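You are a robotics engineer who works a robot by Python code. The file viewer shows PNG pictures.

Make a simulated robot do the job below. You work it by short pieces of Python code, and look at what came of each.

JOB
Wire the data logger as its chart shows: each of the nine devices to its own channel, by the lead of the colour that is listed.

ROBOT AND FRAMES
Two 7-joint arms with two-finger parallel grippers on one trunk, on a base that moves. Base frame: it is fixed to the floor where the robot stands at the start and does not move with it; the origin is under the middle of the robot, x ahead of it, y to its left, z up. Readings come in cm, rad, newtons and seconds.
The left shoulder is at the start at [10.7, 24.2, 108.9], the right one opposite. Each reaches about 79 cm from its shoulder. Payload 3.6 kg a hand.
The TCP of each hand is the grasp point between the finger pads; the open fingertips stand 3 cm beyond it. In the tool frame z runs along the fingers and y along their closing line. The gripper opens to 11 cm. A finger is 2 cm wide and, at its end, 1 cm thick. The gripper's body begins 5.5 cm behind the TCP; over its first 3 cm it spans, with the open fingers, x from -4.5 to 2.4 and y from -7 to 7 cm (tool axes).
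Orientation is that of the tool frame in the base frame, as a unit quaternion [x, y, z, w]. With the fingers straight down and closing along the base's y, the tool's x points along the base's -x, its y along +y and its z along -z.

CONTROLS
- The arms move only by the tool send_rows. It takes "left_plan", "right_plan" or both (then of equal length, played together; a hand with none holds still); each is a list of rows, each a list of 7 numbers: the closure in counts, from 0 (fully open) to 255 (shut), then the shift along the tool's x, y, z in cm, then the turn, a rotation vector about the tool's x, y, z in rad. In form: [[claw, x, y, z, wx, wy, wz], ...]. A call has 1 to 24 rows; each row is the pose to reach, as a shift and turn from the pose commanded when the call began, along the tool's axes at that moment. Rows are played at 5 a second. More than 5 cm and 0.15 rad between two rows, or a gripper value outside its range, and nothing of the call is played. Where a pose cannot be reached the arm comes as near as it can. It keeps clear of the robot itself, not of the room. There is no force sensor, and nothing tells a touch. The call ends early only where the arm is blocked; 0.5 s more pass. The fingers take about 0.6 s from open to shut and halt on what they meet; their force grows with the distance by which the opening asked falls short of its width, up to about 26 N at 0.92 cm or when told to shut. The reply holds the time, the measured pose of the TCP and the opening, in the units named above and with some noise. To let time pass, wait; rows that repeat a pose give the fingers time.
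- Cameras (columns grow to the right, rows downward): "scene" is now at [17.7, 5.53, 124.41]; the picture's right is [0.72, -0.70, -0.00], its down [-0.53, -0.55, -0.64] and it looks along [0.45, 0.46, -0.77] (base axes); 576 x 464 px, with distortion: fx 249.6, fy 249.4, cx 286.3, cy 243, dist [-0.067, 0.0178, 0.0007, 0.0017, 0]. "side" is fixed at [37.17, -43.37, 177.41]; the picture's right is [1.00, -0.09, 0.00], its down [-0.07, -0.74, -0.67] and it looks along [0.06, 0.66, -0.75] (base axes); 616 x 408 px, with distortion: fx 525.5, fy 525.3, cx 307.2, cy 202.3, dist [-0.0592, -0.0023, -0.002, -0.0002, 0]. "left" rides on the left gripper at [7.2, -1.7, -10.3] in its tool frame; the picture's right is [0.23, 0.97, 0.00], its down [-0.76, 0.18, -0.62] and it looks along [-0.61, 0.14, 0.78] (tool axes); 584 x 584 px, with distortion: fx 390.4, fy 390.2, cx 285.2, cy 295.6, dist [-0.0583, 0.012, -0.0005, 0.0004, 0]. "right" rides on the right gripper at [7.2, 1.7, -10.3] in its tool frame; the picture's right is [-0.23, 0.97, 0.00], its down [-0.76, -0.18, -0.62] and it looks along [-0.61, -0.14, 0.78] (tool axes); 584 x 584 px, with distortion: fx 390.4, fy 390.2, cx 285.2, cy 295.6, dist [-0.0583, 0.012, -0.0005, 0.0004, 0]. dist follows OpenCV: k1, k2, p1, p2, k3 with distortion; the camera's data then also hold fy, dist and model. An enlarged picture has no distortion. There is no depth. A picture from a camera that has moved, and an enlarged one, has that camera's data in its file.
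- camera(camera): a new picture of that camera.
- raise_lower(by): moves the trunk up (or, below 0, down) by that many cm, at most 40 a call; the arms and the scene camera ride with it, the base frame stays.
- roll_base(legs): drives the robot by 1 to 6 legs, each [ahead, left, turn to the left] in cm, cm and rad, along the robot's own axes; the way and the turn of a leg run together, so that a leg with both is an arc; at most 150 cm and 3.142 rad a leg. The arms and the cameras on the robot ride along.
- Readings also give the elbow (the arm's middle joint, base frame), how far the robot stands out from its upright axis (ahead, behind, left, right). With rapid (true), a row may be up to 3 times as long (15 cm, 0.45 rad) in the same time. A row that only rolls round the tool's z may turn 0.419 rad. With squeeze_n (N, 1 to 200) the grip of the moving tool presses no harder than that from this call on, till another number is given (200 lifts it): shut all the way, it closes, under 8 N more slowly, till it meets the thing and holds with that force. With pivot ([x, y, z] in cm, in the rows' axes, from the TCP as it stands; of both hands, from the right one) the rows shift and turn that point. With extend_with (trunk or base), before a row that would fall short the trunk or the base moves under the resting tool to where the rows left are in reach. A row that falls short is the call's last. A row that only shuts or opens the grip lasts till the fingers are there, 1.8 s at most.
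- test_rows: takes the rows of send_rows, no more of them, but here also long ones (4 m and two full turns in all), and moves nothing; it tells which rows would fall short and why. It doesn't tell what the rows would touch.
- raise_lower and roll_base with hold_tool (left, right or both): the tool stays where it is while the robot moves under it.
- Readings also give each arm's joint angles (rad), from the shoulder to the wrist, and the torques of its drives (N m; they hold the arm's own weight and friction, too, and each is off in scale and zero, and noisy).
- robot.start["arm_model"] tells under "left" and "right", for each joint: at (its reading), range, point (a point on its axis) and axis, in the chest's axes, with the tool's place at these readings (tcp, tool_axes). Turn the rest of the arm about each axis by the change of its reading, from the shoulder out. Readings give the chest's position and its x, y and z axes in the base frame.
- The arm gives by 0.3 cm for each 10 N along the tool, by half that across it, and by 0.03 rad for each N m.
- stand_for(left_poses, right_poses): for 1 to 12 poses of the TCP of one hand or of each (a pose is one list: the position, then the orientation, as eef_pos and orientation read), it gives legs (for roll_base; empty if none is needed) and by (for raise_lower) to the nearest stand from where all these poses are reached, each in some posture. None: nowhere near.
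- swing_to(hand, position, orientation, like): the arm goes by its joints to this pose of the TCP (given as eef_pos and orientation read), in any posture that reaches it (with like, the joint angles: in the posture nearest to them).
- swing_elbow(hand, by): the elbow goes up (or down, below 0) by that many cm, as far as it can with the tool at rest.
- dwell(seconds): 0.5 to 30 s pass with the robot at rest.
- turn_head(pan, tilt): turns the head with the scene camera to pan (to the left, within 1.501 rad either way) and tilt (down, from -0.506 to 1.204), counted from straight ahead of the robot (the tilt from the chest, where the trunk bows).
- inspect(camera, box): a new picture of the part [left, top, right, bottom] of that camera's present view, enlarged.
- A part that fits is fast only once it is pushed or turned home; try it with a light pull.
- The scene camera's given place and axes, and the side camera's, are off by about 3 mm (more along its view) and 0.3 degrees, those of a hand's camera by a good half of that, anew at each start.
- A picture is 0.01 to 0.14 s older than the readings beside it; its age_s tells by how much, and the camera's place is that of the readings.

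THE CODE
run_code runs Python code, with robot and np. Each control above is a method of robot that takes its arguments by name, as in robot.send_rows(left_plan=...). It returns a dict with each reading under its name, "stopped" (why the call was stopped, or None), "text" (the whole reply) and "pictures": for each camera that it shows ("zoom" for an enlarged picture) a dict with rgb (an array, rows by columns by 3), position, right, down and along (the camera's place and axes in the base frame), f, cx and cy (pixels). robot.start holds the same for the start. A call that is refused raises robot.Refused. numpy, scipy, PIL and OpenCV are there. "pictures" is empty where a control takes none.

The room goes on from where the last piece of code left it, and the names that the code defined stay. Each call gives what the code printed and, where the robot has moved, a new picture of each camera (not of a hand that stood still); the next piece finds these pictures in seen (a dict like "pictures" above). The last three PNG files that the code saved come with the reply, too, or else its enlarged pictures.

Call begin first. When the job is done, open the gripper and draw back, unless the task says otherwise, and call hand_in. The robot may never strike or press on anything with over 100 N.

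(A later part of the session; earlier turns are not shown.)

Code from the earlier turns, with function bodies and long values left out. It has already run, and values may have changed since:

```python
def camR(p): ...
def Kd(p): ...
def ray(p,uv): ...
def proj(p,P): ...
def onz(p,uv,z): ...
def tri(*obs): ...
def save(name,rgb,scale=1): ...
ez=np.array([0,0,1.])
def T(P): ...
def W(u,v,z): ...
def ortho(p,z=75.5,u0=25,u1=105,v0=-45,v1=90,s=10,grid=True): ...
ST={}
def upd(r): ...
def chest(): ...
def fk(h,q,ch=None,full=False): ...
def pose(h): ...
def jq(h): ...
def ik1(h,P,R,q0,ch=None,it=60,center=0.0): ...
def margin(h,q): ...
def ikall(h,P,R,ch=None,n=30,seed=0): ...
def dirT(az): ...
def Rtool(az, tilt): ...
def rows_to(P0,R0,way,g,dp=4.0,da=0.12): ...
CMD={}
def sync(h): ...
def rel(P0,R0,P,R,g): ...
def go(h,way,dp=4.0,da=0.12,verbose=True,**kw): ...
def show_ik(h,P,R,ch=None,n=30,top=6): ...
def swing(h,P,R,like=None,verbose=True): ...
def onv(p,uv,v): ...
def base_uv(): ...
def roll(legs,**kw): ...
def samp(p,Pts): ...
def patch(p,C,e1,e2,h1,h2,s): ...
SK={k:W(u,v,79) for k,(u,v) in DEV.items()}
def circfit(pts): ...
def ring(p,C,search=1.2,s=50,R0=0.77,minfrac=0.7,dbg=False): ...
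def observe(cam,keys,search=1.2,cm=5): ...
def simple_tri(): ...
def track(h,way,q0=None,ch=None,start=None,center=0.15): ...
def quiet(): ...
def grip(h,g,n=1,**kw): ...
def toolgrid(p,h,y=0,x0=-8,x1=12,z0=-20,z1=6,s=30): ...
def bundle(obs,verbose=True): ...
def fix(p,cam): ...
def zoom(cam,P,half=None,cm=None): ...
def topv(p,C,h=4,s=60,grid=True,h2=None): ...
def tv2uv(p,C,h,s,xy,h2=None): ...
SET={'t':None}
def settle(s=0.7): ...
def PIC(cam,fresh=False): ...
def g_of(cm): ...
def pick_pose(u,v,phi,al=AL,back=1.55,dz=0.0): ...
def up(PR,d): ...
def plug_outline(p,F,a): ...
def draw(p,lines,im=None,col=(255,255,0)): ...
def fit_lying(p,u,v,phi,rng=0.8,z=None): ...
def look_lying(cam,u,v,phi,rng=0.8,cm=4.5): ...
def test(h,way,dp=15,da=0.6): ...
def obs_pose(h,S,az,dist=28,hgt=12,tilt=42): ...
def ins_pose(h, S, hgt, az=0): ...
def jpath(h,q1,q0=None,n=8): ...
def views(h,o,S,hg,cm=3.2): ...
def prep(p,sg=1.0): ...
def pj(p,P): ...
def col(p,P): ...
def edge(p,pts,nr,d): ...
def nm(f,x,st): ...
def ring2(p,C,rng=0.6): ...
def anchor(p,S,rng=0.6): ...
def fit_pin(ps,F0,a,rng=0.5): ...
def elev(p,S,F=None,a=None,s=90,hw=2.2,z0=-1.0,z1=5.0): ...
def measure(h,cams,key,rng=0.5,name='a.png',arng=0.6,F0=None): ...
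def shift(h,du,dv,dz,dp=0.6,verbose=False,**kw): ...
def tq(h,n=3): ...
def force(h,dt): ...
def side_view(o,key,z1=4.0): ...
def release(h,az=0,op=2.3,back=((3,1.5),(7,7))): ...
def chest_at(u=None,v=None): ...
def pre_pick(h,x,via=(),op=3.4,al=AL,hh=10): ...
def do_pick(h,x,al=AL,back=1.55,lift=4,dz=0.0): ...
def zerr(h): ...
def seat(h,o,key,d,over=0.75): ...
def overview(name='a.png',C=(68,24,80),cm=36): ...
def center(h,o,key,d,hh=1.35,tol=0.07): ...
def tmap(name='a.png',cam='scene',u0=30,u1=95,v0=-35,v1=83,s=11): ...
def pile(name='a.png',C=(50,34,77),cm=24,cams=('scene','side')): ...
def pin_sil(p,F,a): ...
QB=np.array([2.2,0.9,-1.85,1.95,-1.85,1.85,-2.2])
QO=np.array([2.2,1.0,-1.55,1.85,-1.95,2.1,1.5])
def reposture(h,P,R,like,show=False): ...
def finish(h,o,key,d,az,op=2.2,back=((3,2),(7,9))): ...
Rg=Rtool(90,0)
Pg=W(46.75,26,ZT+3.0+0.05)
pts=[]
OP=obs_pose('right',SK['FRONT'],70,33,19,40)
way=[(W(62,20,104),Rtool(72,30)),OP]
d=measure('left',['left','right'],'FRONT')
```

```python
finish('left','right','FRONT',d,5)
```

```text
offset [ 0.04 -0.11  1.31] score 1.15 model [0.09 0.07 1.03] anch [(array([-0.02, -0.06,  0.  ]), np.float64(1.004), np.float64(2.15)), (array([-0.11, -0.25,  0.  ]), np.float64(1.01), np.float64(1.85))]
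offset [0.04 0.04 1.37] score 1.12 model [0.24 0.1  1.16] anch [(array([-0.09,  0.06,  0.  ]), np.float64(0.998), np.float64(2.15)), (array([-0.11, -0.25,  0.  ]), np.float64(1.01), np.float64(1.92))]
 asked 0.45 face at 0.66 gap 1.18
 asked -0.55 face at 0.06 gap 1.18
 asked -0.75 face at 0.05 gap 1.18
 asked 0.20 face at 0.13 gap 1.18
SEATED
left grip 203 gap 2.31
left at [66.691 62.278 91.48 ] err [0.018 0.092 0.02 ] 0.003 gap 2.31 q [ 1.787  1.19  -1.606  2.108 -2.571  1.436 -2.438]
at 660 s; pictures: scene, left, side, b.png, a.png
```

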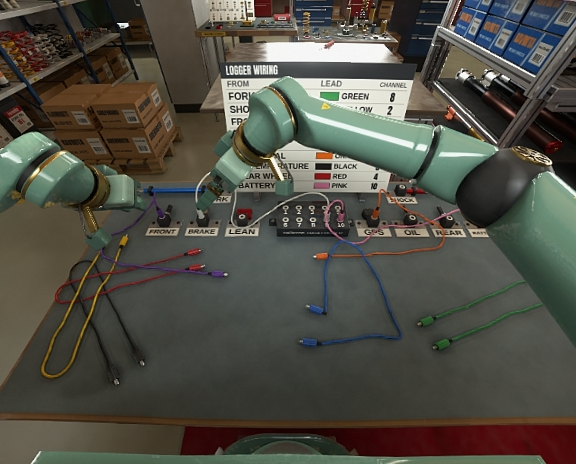

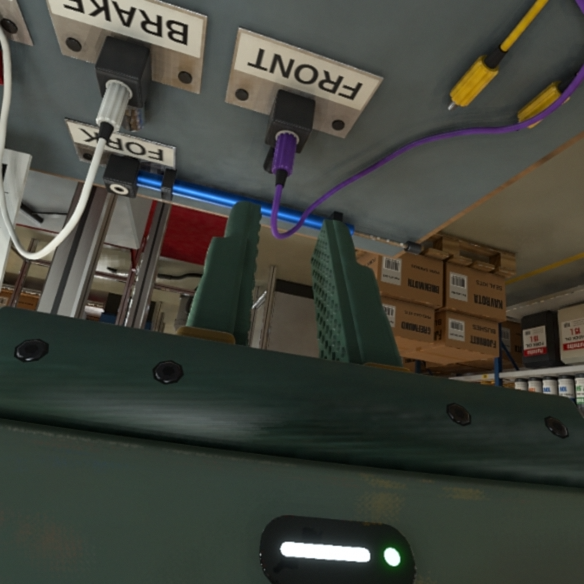

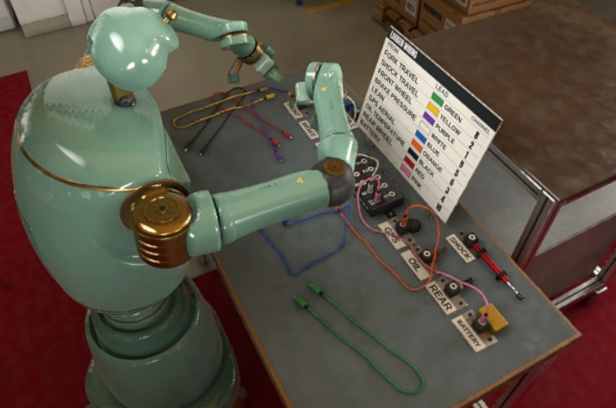

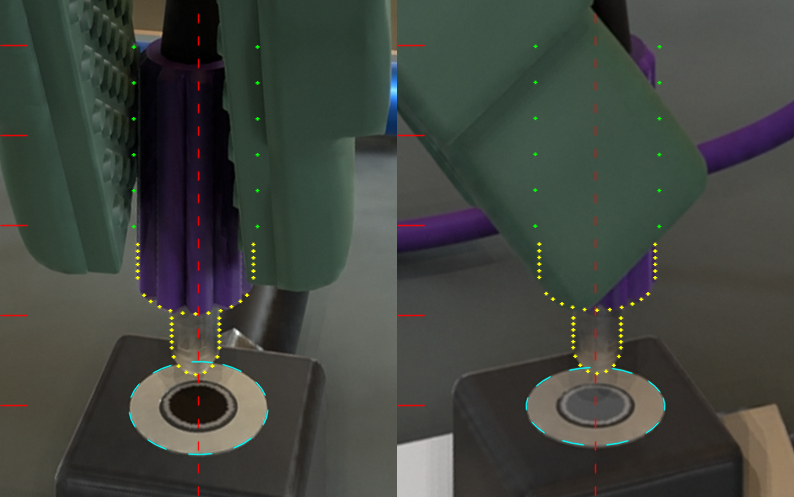

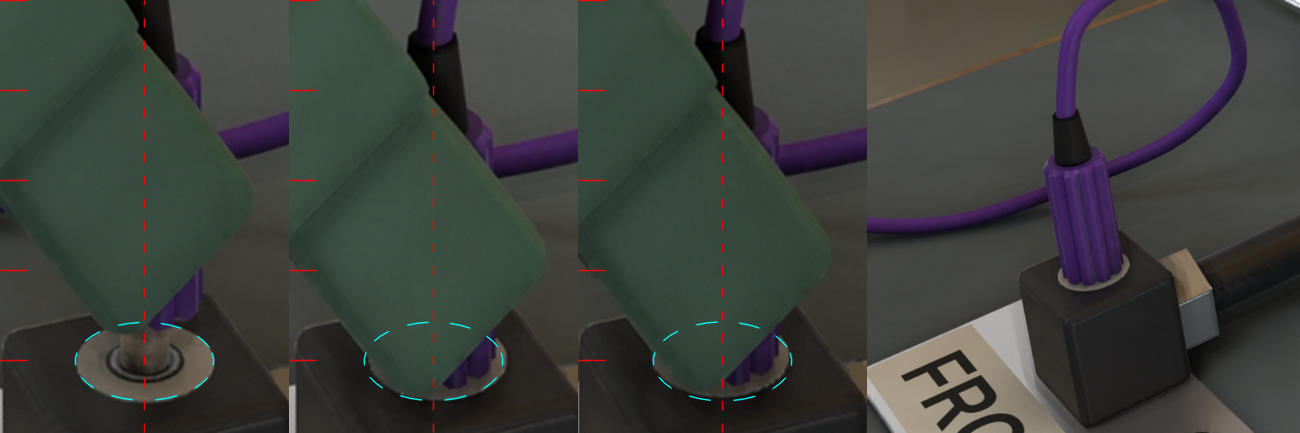

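```python
go('right',[(W(64,24,104),Rtool(72,30)),(W(60,-4,104),Rtool(80,15))])
go('left',[(W(61,60,98),Rtool(40,10))])
C=W(76,29,84);zs=zoom('scene',C,cm=13);zd=zoom('side',C,cm=13);save('b.png',np.hstack([zs['rgb'][:411],zd['rgb']]))
x,im=look_lying('scene',59,44.5,-95,rng=1.2);save('c.png',im)
x=pre_pick('left',x,via=[(W(59,52,94),Rtool(80,-35))])
if x is not None: PR=do_pick('left',x,back=1.65)
```

```text
right at [ 59.986  -3.777 104.04 ] err [-0.014  0.223  0.04 ] 0.004 gap 11.0 q [ 2.173  1.211 -1.595  1.791 -1.869  2.035  1.709]
left at [60.914 59.889 98.27 ] err [-0.086 -0.111  0.27 ] 0.005 gap 2.31 q [ 2.011  1.03  -1.555  1.988 -2.302  2.112 -2.229]
scene plug [ 59.55  44.41 -93.08]
track (array([ 1.141,  0.984, -1.28 ,  1.678, -1.276,  1.08 , -1.694]), 0.57, np.float64(97.3), np.float64(0.0))
left grip 175 gap 3.48
left at [59.735 47.778 80.85 ] err [ 0.005 -0.058 -0.19 ] 0.006 gap 3.48 q [ 1.07   0.984 -1.115  1.726 -1.388  1.175 -1.623]
left plug [ 59.63  44.65 -93.29]
left plug [ 59.63  44.63 -93.35]
left at [59.818 48.208 78.54 ] err [-0.017  0.054  0.   ] 0.004 gap 3.48 q [ 1.033  0.965 -1.124  1.676 -1.381  1.164 -1.682]
left grip 255 gap 1.21
left at [59.787 48.102 82.55 ] err [-0.048 -0.052  0.01 ] 0.005 gap 1.21 q [ 1.091  1.005 -1.1    1.752 -1.388  1.201 -1.6  ]
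at 676 s; pictures: scene, right, left, side, b.png, c.png, a.png
```

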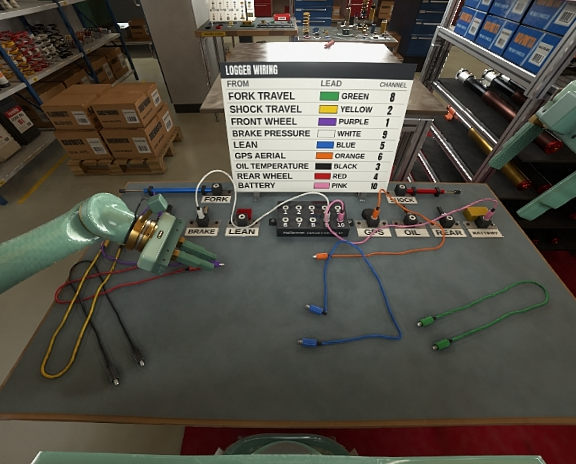

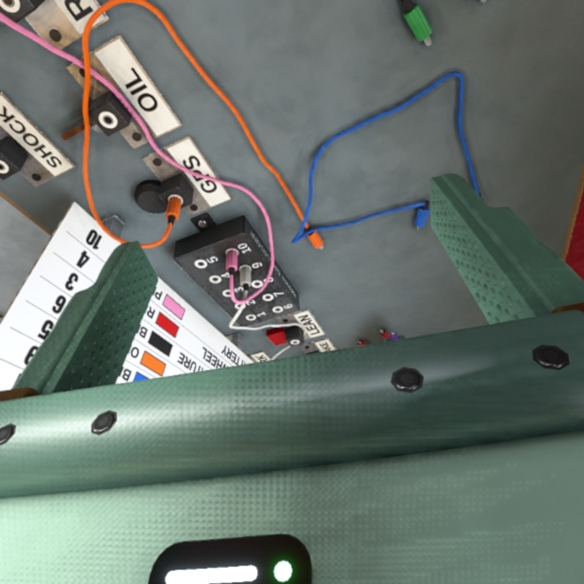

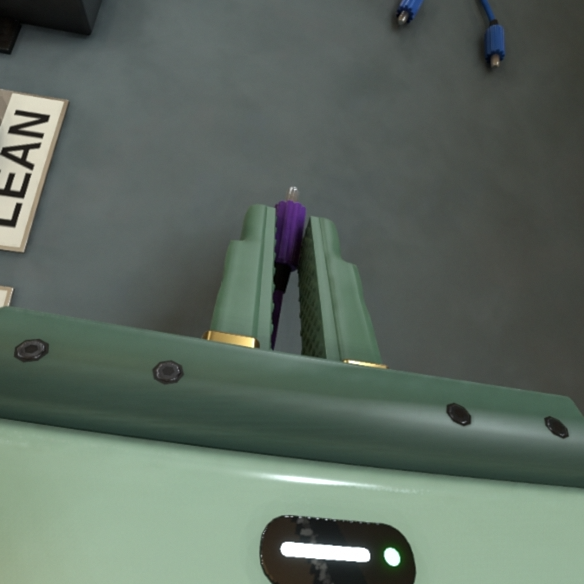

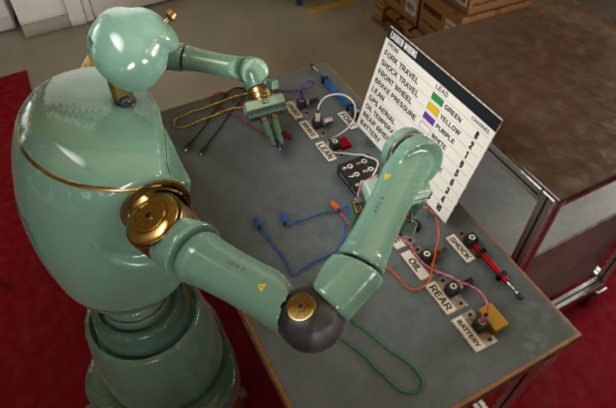

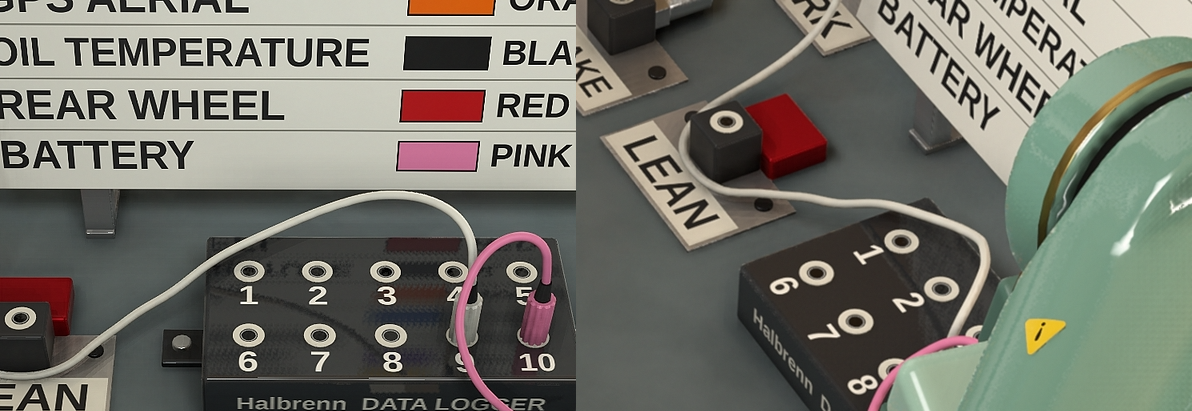

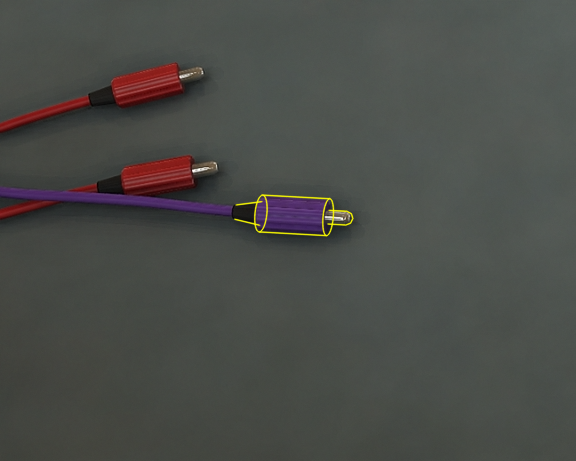

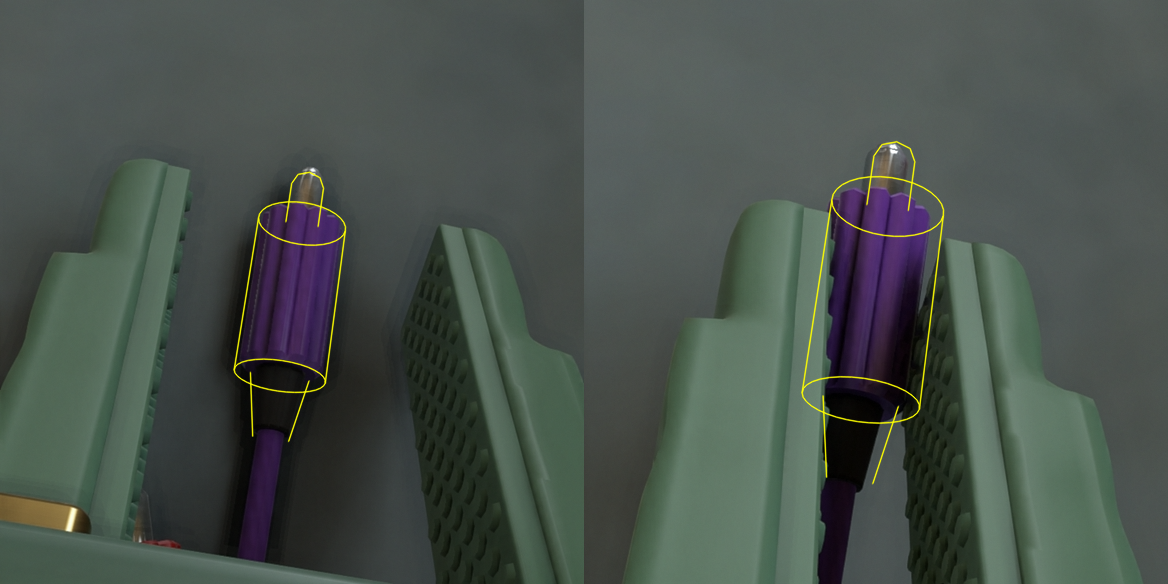

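```python
def tri_curve(p1,pts1,p2,poly2):
    poly=np.array(poly2,float);dense=np.vstack([np.linspace(poly[i],poly[i+1],15) for i in range(len(poly)-1)])
    for uv in pts1:
        b=min((tri((p1,uv),(p2,tuple(w)))[1][0],i) for i,w in enumerate(dense));X,e=tri((p1,uv),(p2,tuple(dense[b[1]])));print(uv,T(X).round(1),e[0])
tri_curve(zs,[(100,340),(160,300),(200,267),(250,237),(320,208),(385,194),(440,205)],zd,[(x-576,y) for x,y in [(690,165),(720,190),(780,195),(840,201),(900,207),(950,225),(980,245),(986,270),(975,300),(958,335)]])
```

```text
(100, 340) [90.6 40.8 61.5] 0.0
(160, 300) [76.4 35.1 79.3] 0.01
(200, 267) [78.4 33.2 79.7] 0.0
(250, 237) [80.9 30.7 79.4] 0.0
(320, 208) [78.5 27.3 83.4] 0.07
(385, 194) [73.6 24.9 88.5] 0.0
(440, 205) [68.3 23.5 92.4] 0.01
at 676 s; pictures: none, as the robot has not moved
```

```python
go('right',[(W(70,2,100),Rtool(88,35))])
C=W(76,27,83);zr=zoom('right',C,cm=9);zs=zoom('scene',C,cm=12)
save('a.png',np.hstack([zr['rgb'],np.pad(zs['rgb'],((0,584-zs['rgb'].shape[0]),(0,0),(0,0)))]))
```

```text
right at [70.148  2.023 99.87 ] err [ 0.148  0.023 -0.13 ] 0.004 gap 11.0 q [ 1.916  0.953 -1.513  1.363 -1.527  1.735  1.492]
at 678 s; pictures: scene, right, side, a.png
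```

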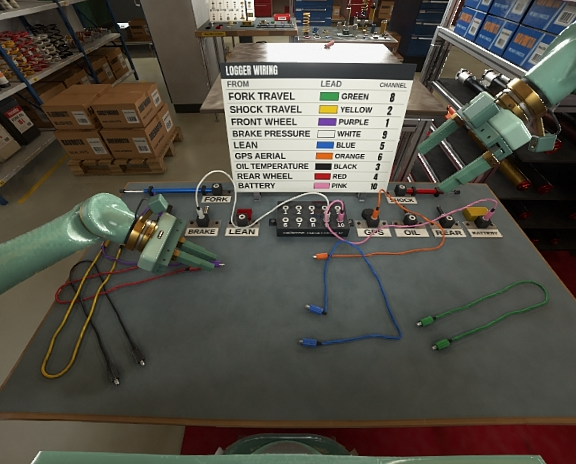

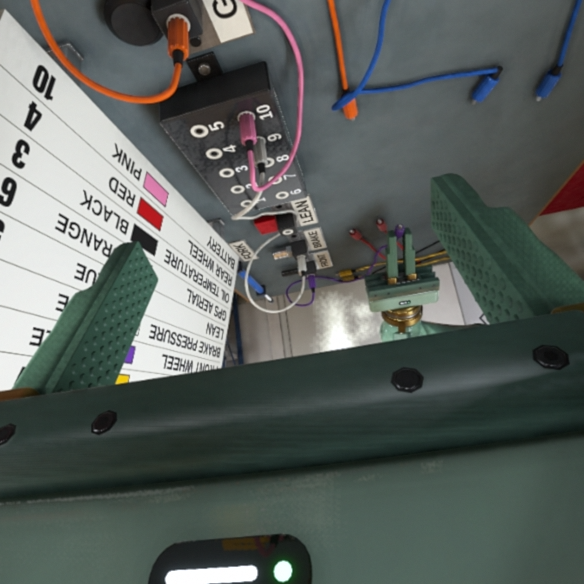

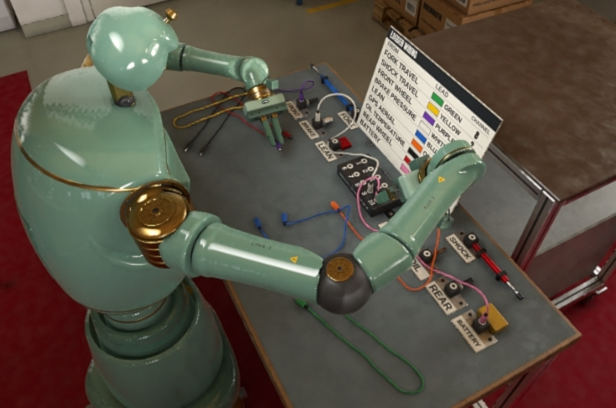

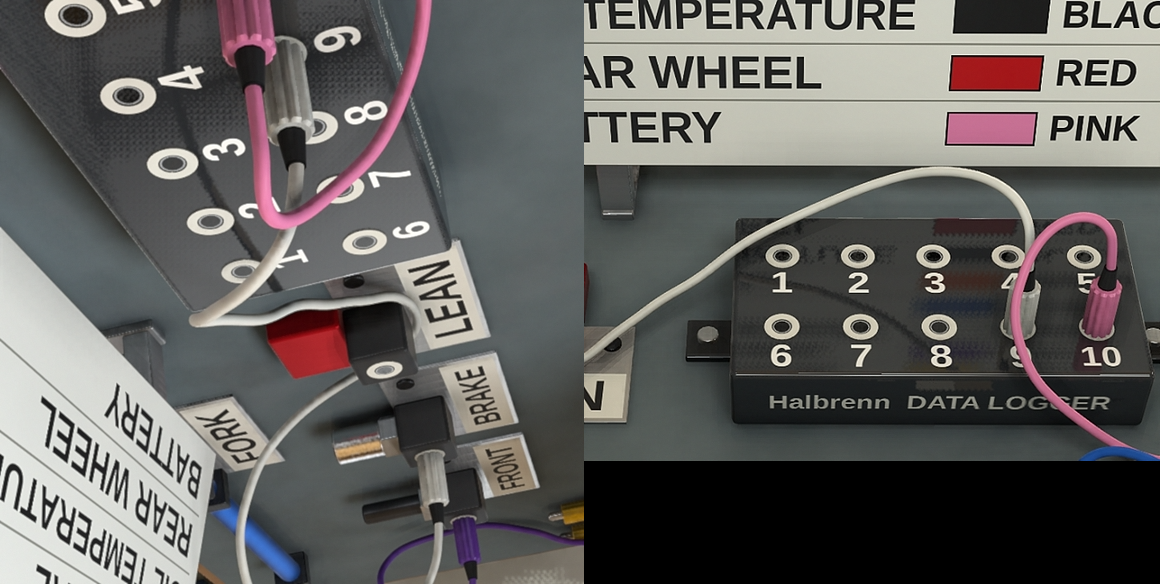

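```python
tri_curve(zs,[(x-584,y) for x,y in [(620,338),(680,293),(735,250),(782,221),(857,188),(935,172),(1000,193)]],zr,[(296,170),(290,220),(275,262),(245,295),(215,313),(195,322),(240,320),(275,315),(300,305),(350,301),(400,298),(414,315)])
```

```text
(36, 338) [73.7 37.7 79. ] 0.0
(96, 293) [78.7 35.5 76.7] 0.01
(151, 250) [79.  32.9 79.1] 0.01
(198, 221) [79.3 30.8 80.7] 0.01
(273, 188) [79.1 27.5 82.8] 0.01
(351, 172) [78.  24.3 84.6] 0.0
(416, 193) [75.9 21.8 85.4] 0.0
at 678 s; pictures: none, as the robot has not moved
```

```python
IP=lambda h,k,hg,du=0,dv=0,az=0:(lambda pr:(pr[0]+W(du,dv,0),pr[1]))(ins_pose(h,SK[k],hg,az))
way=[(W(59,45,90),Rtool(85,-40)),(W(59,36,94),Rtool(55,0)),(W(62,31,93),Rtool(5,33)),IP('left',1,4,-8),IP('left',1,1.9,-3.5)]
print(track('left',way+[IP('left',1,0)]))
go('left',way,dp=1.6,da=0.1)
OP=obs_pose('right',SK[1],86,30,17,40);print(track('right',[OP]),T(OP[0]))
go('right',[OP],dp=2)
go('left',IP('left',1,1.9,0),dp=0.6)
overview('b.png',(74,44,82),cm=26)
d=measure('left',['left','right'],1)
```

```text
(array([ 1.933,  0.062, -2.087,  1.333, -2.322,  1.142, -1.916]), 0.46, np.float64(98.7), np.float64(0.0))
left at [72.933 30.772 85.23 ] err [-0.029  0.001  0.156] 0.003 gap 1.21 q [ 1.897  0.154 -1.939  1.529 -2.513  1.36  -1.934]
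(array([ 1.752,  0.54 , -1.453,  0.928, -1.487,  1.558,  1.493]), 0.89, np.float64(107.1), np.float64(0.0)) [78.801 12.832 93.208]
right at [78.746 12.835 93.06 ] err [-0.055  0.003 -0.148] 0.005 gap 11.0 q [ 1.751  0.545 -1.468  0.937 -1.473  1.546  1.497]
left at [76.513 30.748 85.07 ] err [ 0.051 -0.023 -0.004] 0.003 gap 1.21 q [ 1.868  0.117 -1.922  1.356 -2.449  1.288 -2.039]
offset [ 0.01 -0.03  1.97] score 1.13 model [ 0.05 -0.01  1.89] anch [(array([0.06, 0.02, 0.  ]), np.float64(0.99), np.float64(2.34)), (array([-0.07, -0.28,  0.  ]), np.float64(0.996), np.float64(1.59))]
at 691 s; pictures: scene, right, left, side, b.png, a.png
```

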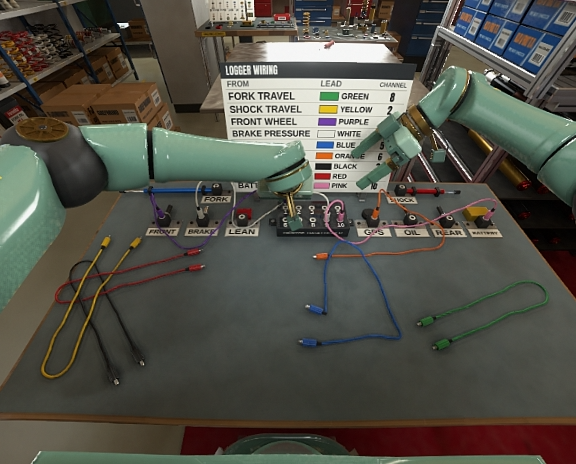

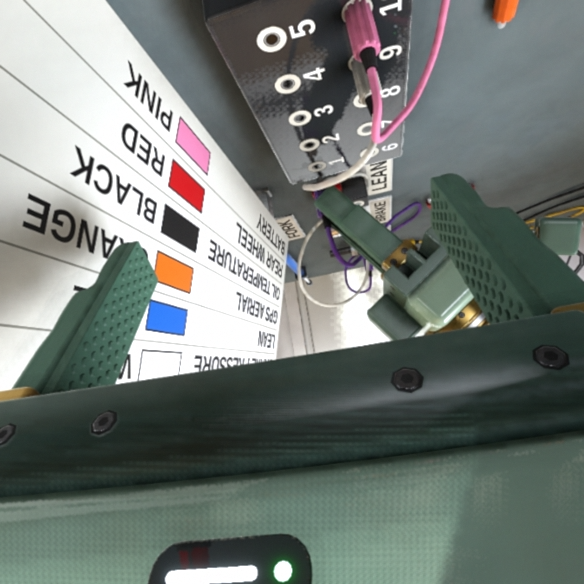

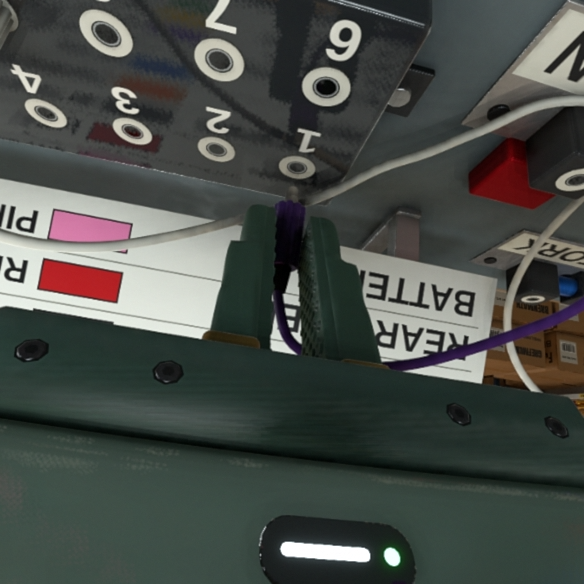

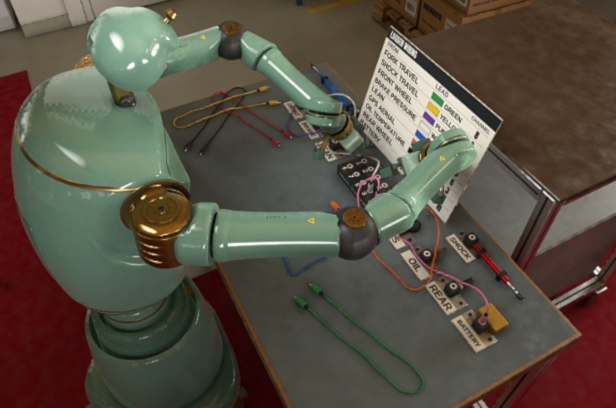

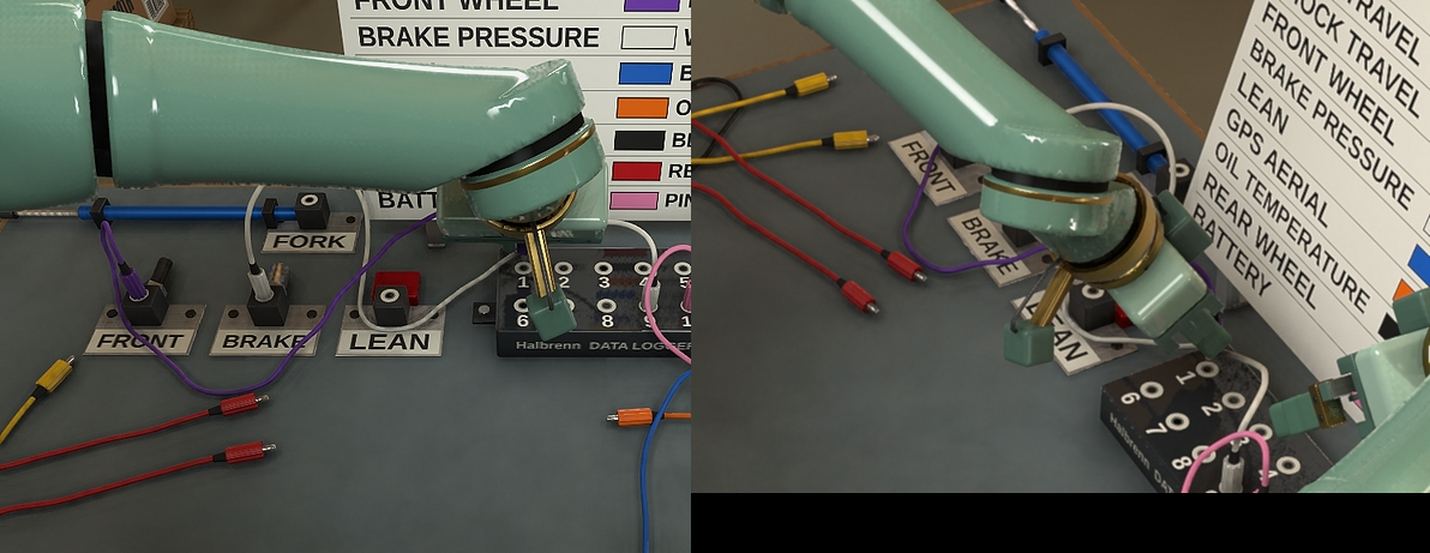

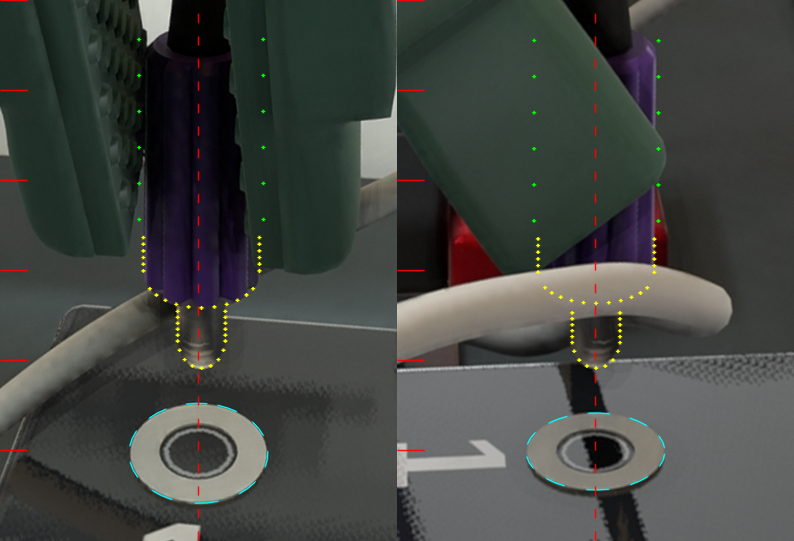

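```python
finish('left','right',1,d,0,op=2.2,back=((3,1.5),(8,9)))
```

```text
offset [ 0.03 -0.06  1.34] score 1.15 model [ 0.02 -0.05  1.3 ] anch [(array([-0.23,  0.07,  0.  ]), np.float64(1.004), np.float64(2.03)), (array([-0.07, -0.27,  0.  ]), np.float64(0.99), np.float64(1.16))]
 asked 0.45 face at 0.64 gap 1.21
 asked -0.55 face at 0.19 gap 1.21
 asked -0.75 face at -0.16 gap 1.21
NOT SURE
at 697 s; pictures: scene, left, side, b.png, a.png
```

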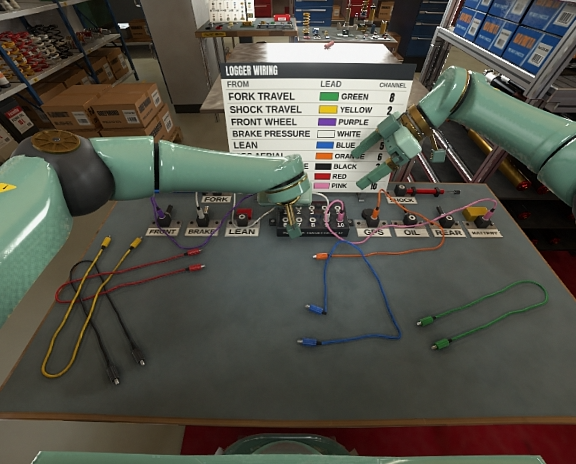

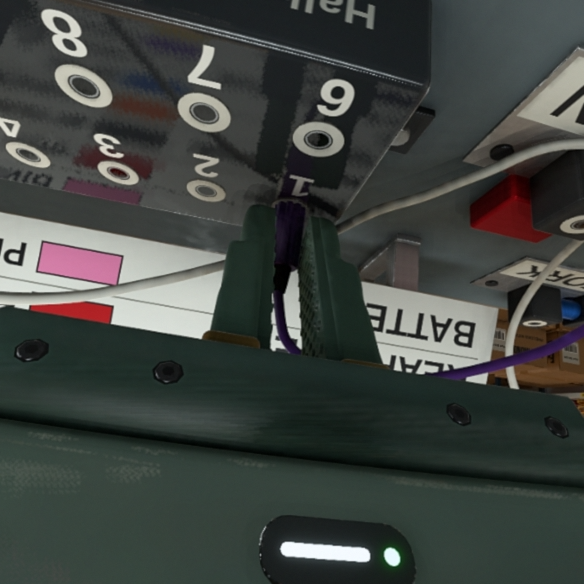

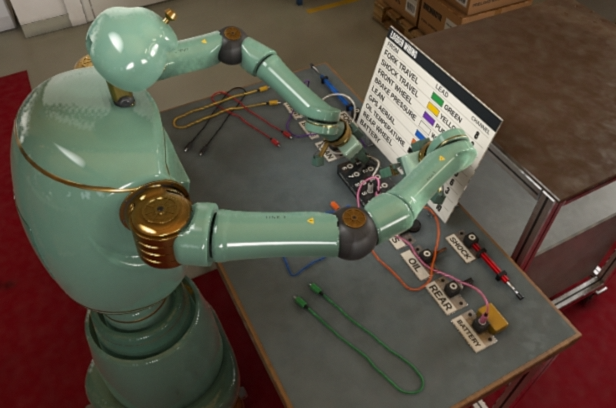

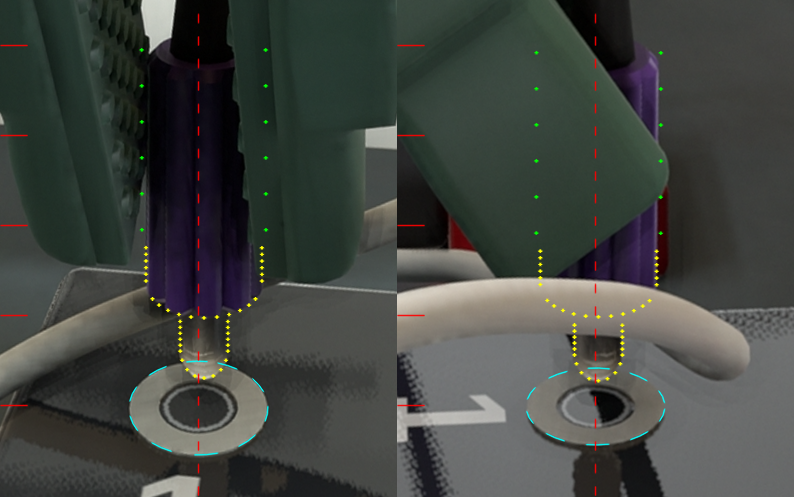

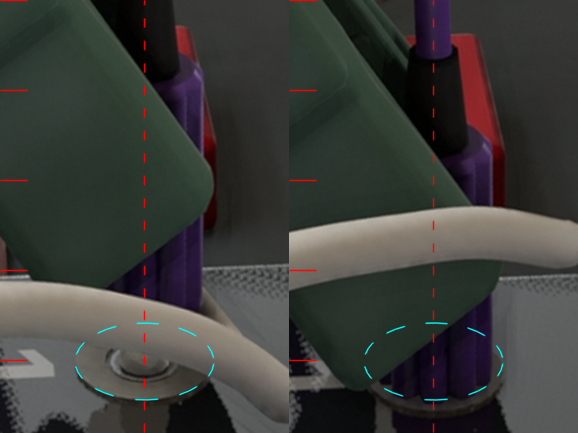

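```python
def verify(h,o,key,extra=0.18):
    z1=pose(h)[0][2];shift(h,0,0,-extra,dp=0.25);settle(0.5);z2=pose(h)[0][2];ims=[side_view(o,key)]
    shift(h,0,0,z2+0.2-CMD[h][0][2],dp=0.25);settle(0.5);z3=pose(h)[0][2];ims.append(side_view(o,key))
    print('deeper by',round(z1-z2,2),'pull gave',round(z3-z2,2));save('a.png',np.hstack(ims))
    return z1-z2<0.06 and z3-z2<0.1
if verify('left','right',1):
    release('left',az=0,op=2.2,back=((3,1.5),(8,9)))
    za=zoom('left',SK[1]+1.5*ez,cm=5)['rgb'][::-1,::-1];zb=zoom('right',SK[1]+1.5*ez,cm=5)['rgb'][::-1,::-1];save('b.png',np.hstack([za,zb]),0.8)
```

```text
deeper by 0.0 pull gave 0.03
left grip 203 gap 2.27
left at [68.338 30.786 91.97 ] err [-0.089 -0.075 -0.04 ] 0.005 gap 2.27 q [ 2.065  0.206 -1.897  1.763 -2.459  1.504 -1.901]
at 704 s; pictures: scene, left, side, a.png, b.png
```

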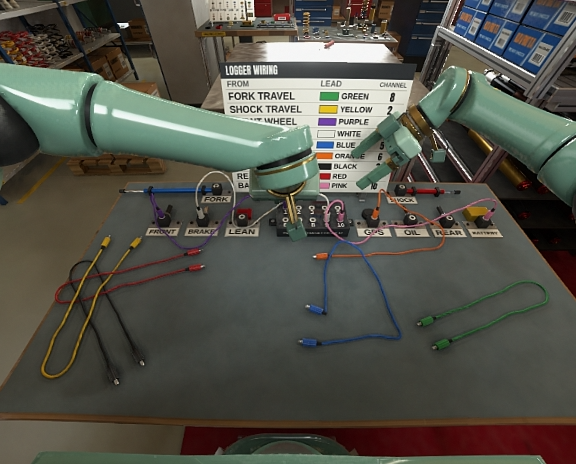

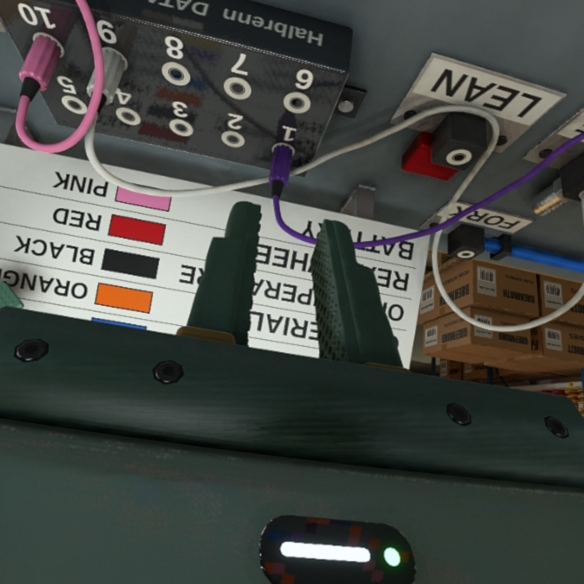

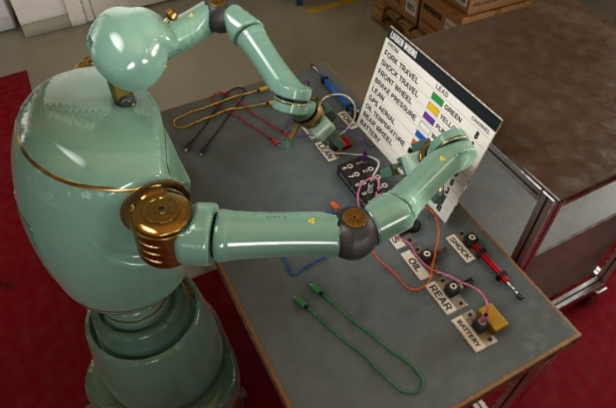

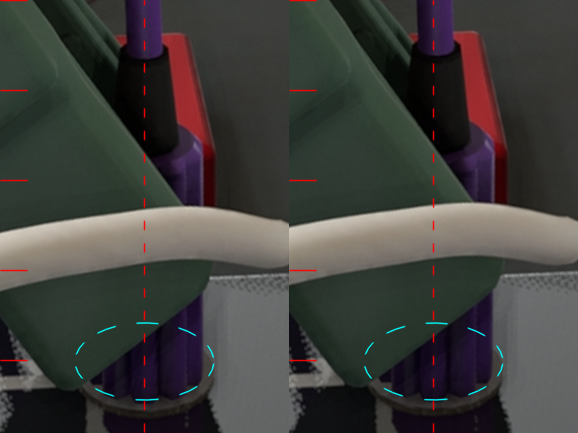

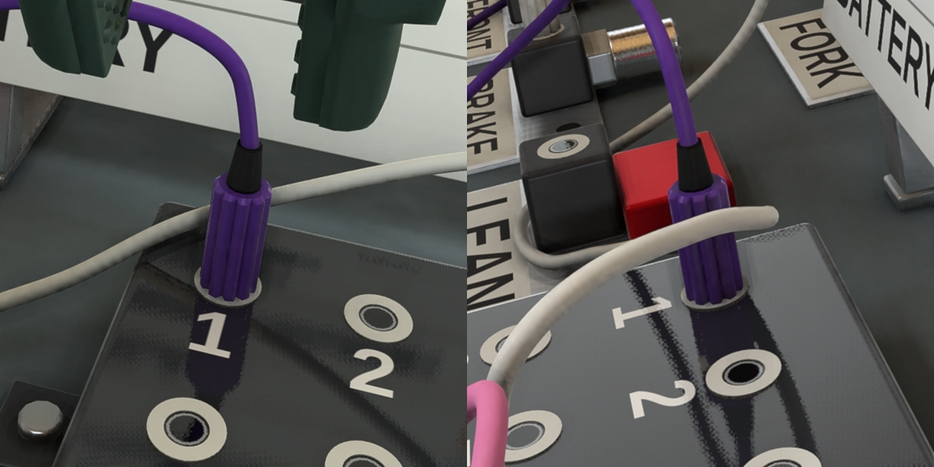

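```python
go('right',[(W(72,4,102),Rtool(86,30)),(W(60,-4,104),Rtool(80,15))])
go('left',[(W(64,36,100),Rtool(10,25)),(W(60,54,103),Rtool(35,5))])
reposture('right',W(58,6,103),Rtool(-40,0),QB)
reposture('left',W(60,66,105),Rtool(-80,15),QO);grip('left',0)
go('left',[(W(68,64,101),Rtool(-85,32))])
C=W(75,43,82);zr=zoom('left',C,cm=11);zs=zoom('scene',C,cm=13)
save('a.png',np.hstack([zr['rgb'],np.pad(zs['rgb'],((0,584-zs['rgb'].shape[0]),(0,0),(0,0)))]))
x,im=look_lying('scene',46,27.3,88,rng=1.2);save('b.png',im)
```

```text
right at [ 59.859  -3.964 104.01 ] err [-0.141  0.036  0.01 ] 0.008 gap 11.0 q [ 2.213  1.22  -1.625  1.796 -1.852  2.03   1.71 ]
left at [ 60.039  54.01  102.99 ] err [ 0.039  0.01  -0.01 ] 0.004 gap 2.27 q [ 2.332  0.86  -1.813  1.925 -1.934  1.963 -2.15 ]
goal [ 2.3    0.923 -1.752  1.957 -1.905  2.035 -2.095] 0.0 margin 0.56
tcp range [ 58.  -4. 103.] [ 60.   6. 104.]
right at [ 58.002   5.978 103.02 ] err [ 0.002 -0.022  0.02 ] 0.004 q [ 2.304  0.925 -1.763  1.96  -1.895  2.023 -2.093] t 711.9
goal [ 2.169  1.206 -1.562  1.727 -1.914  2.112  1.61 ] 0.0 margin 0.75
tcp range [ 60.  54. 103.] [ 61.  66. 105.]
left at [ 59.998  65.999 105.04 ] err [-0.002 -0.001  0.04 ] 0.002 q [ 2.086  1.211 -1.466  1.737 -1.957  2.14   1.606] t 715.9
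left grip 0 gap 11.02
left at [ 67.77   63.982 101.08 ] err [-0.23  -0.018  0.08 ] 0.002 gap 11.02 q [ 1.913  1.056 -1.452  1.377 -1.648  1.866  1.429]
scene plug [45.03 27.3  84.72]
at 718 s; pictures: scene, right, left, side, a.png, b.png
```

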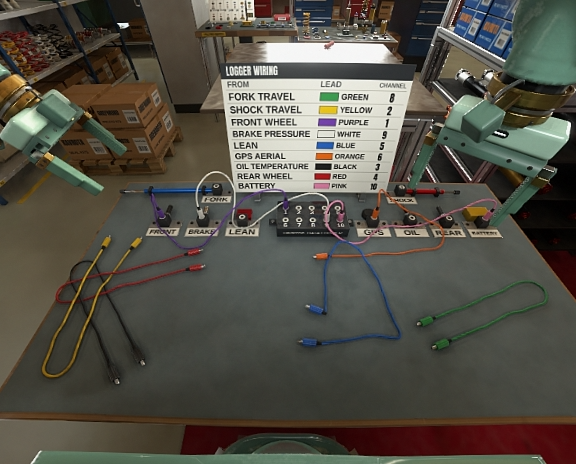

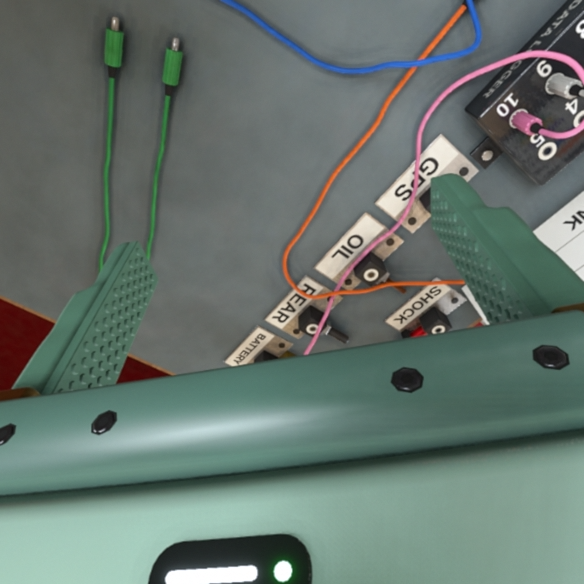

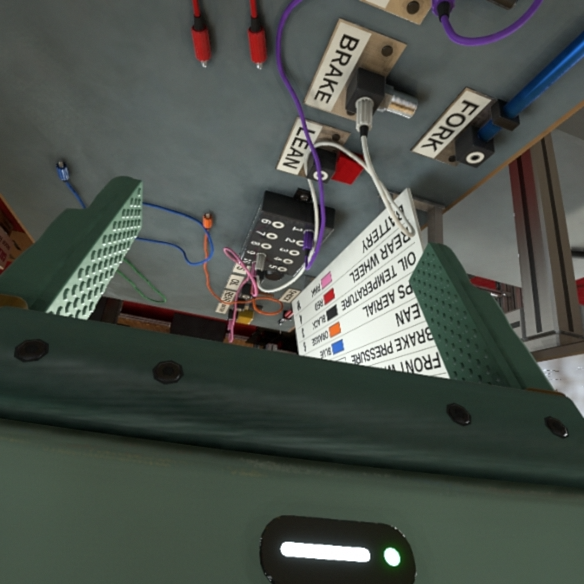

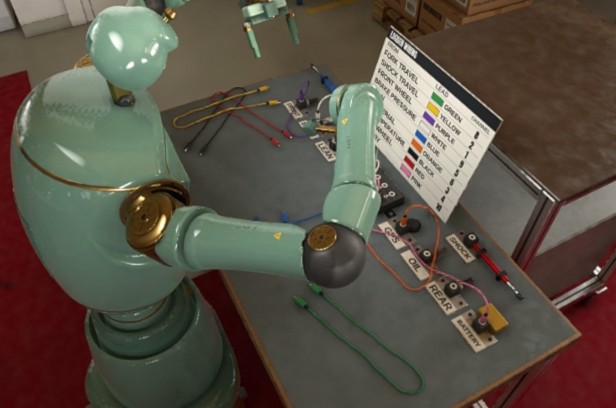

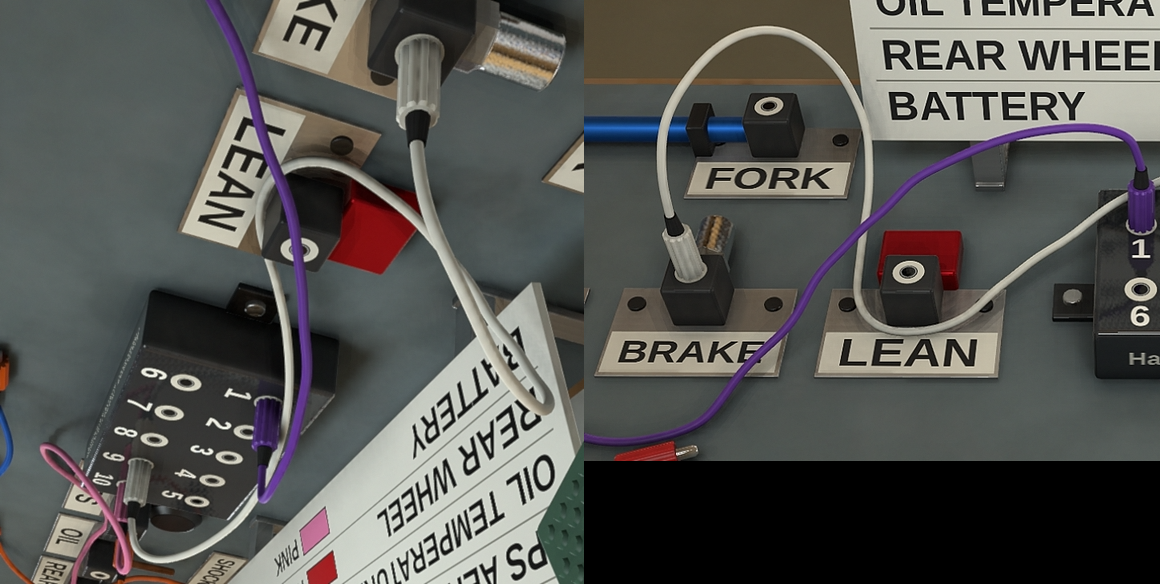

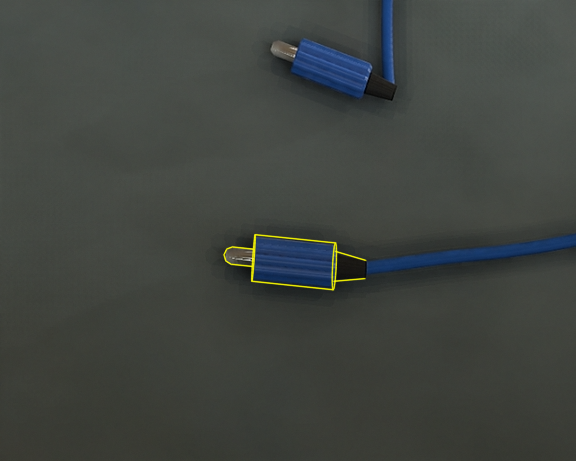

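```python
tri_curve(zs,[(x-584,y) for x,y in [(770,345),(815,280),(863,225),(910,183),(960,155),(1060,128)]],zr,[(215,0),(240,60),(258,125),(285,195),(298,260),(306,340),(303,400),(290,460),(268,497)])
via=[(W(54,18,98),Rtool(-80,-25))]
x=pre_pick('right',x,via=via)
if x is not None: PR=do_pick('right',x,back=1.65)
```

```text
(186, 345) [71.4 47.9 78.3] 0.03
(231, 280) [73.6 45.8 80.3] 0.03
(279, 225) [75.3 43.5 82.2] 0.0
(326, 183) [76.5 41.3 83.7] 0.01
(376, 155) [77.2 39.  84.7] 0.01
(476, 128) [78.  34.4 85.7] 0.01
track (array([ 0.92 ,  1.004, -1.39 ,  2.338, -2.238,  0.619, -0.447]), 0.02, np.float64(94.1), np.float64(3.65))
NOT MOVING
at 718 s; pictures: none, as the robot has not moved
```

```python
x=np.array([45.03,27.3,84.72]);PR=pick_pose(*x,back=1.65)
via=[(W(56,24,98),Rtool(-75,-25)),(W(50,26,88),Rtool(-92,-52))]
print(track('right',via),track('right',via+[up(PR,4),PR]))
x=pre_pick('right',x,via=via,hh=4)
if x is not None: PR=do_pick('right',x,back=1.65,lift=3)
```

```text
(array([ 1.365,  0.909, -1.421,  2.318, -1.953,  0.823, -0.442]), 0.19, np.float64(99.8), np.float64(0.0)) (array([ 0.941,  1.009, -1.414,  2.339, -2.235,  0.604, -0.436]), 0.08, np.float64(94.4), np.float64(0.0))
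track (array([ 0.905,  1.002, -1.373,  2.339, -2.236,  0.628, -0.458]), 0.08, np.float64(94.0), np.float64(0.0))
right grip 175 gap 3.49
right at [44.592 23.81  81.07 ] err [-0.122 -0.071  0.03 ] 0.005 gap 3.49 q [ 1.012  1.028 -1.433  2.395 -2.244  0.627 -0.368]
right plug [45.06 27.18 84.67]
right plug [45.06 27.14 84.71]
right at [44.754 23.757 78.7  ] err [0.016 0.131 0.16 ] 0.003 gap 3.49 q [ 0.974  1.014 -1.459  2.334 -2.232  0.572 -0.419]
right grip 255 gap 1.17
right at [44.691 23.706 81.57 ] err [-0.047  0.081  0.03 ] 0.003 gap 1.18 q [ 1.014  1.037 -1.415  2.405 -2.227  0.641 -0.38 ]
at 729 s; pictures: scene, right, side, a.png
```

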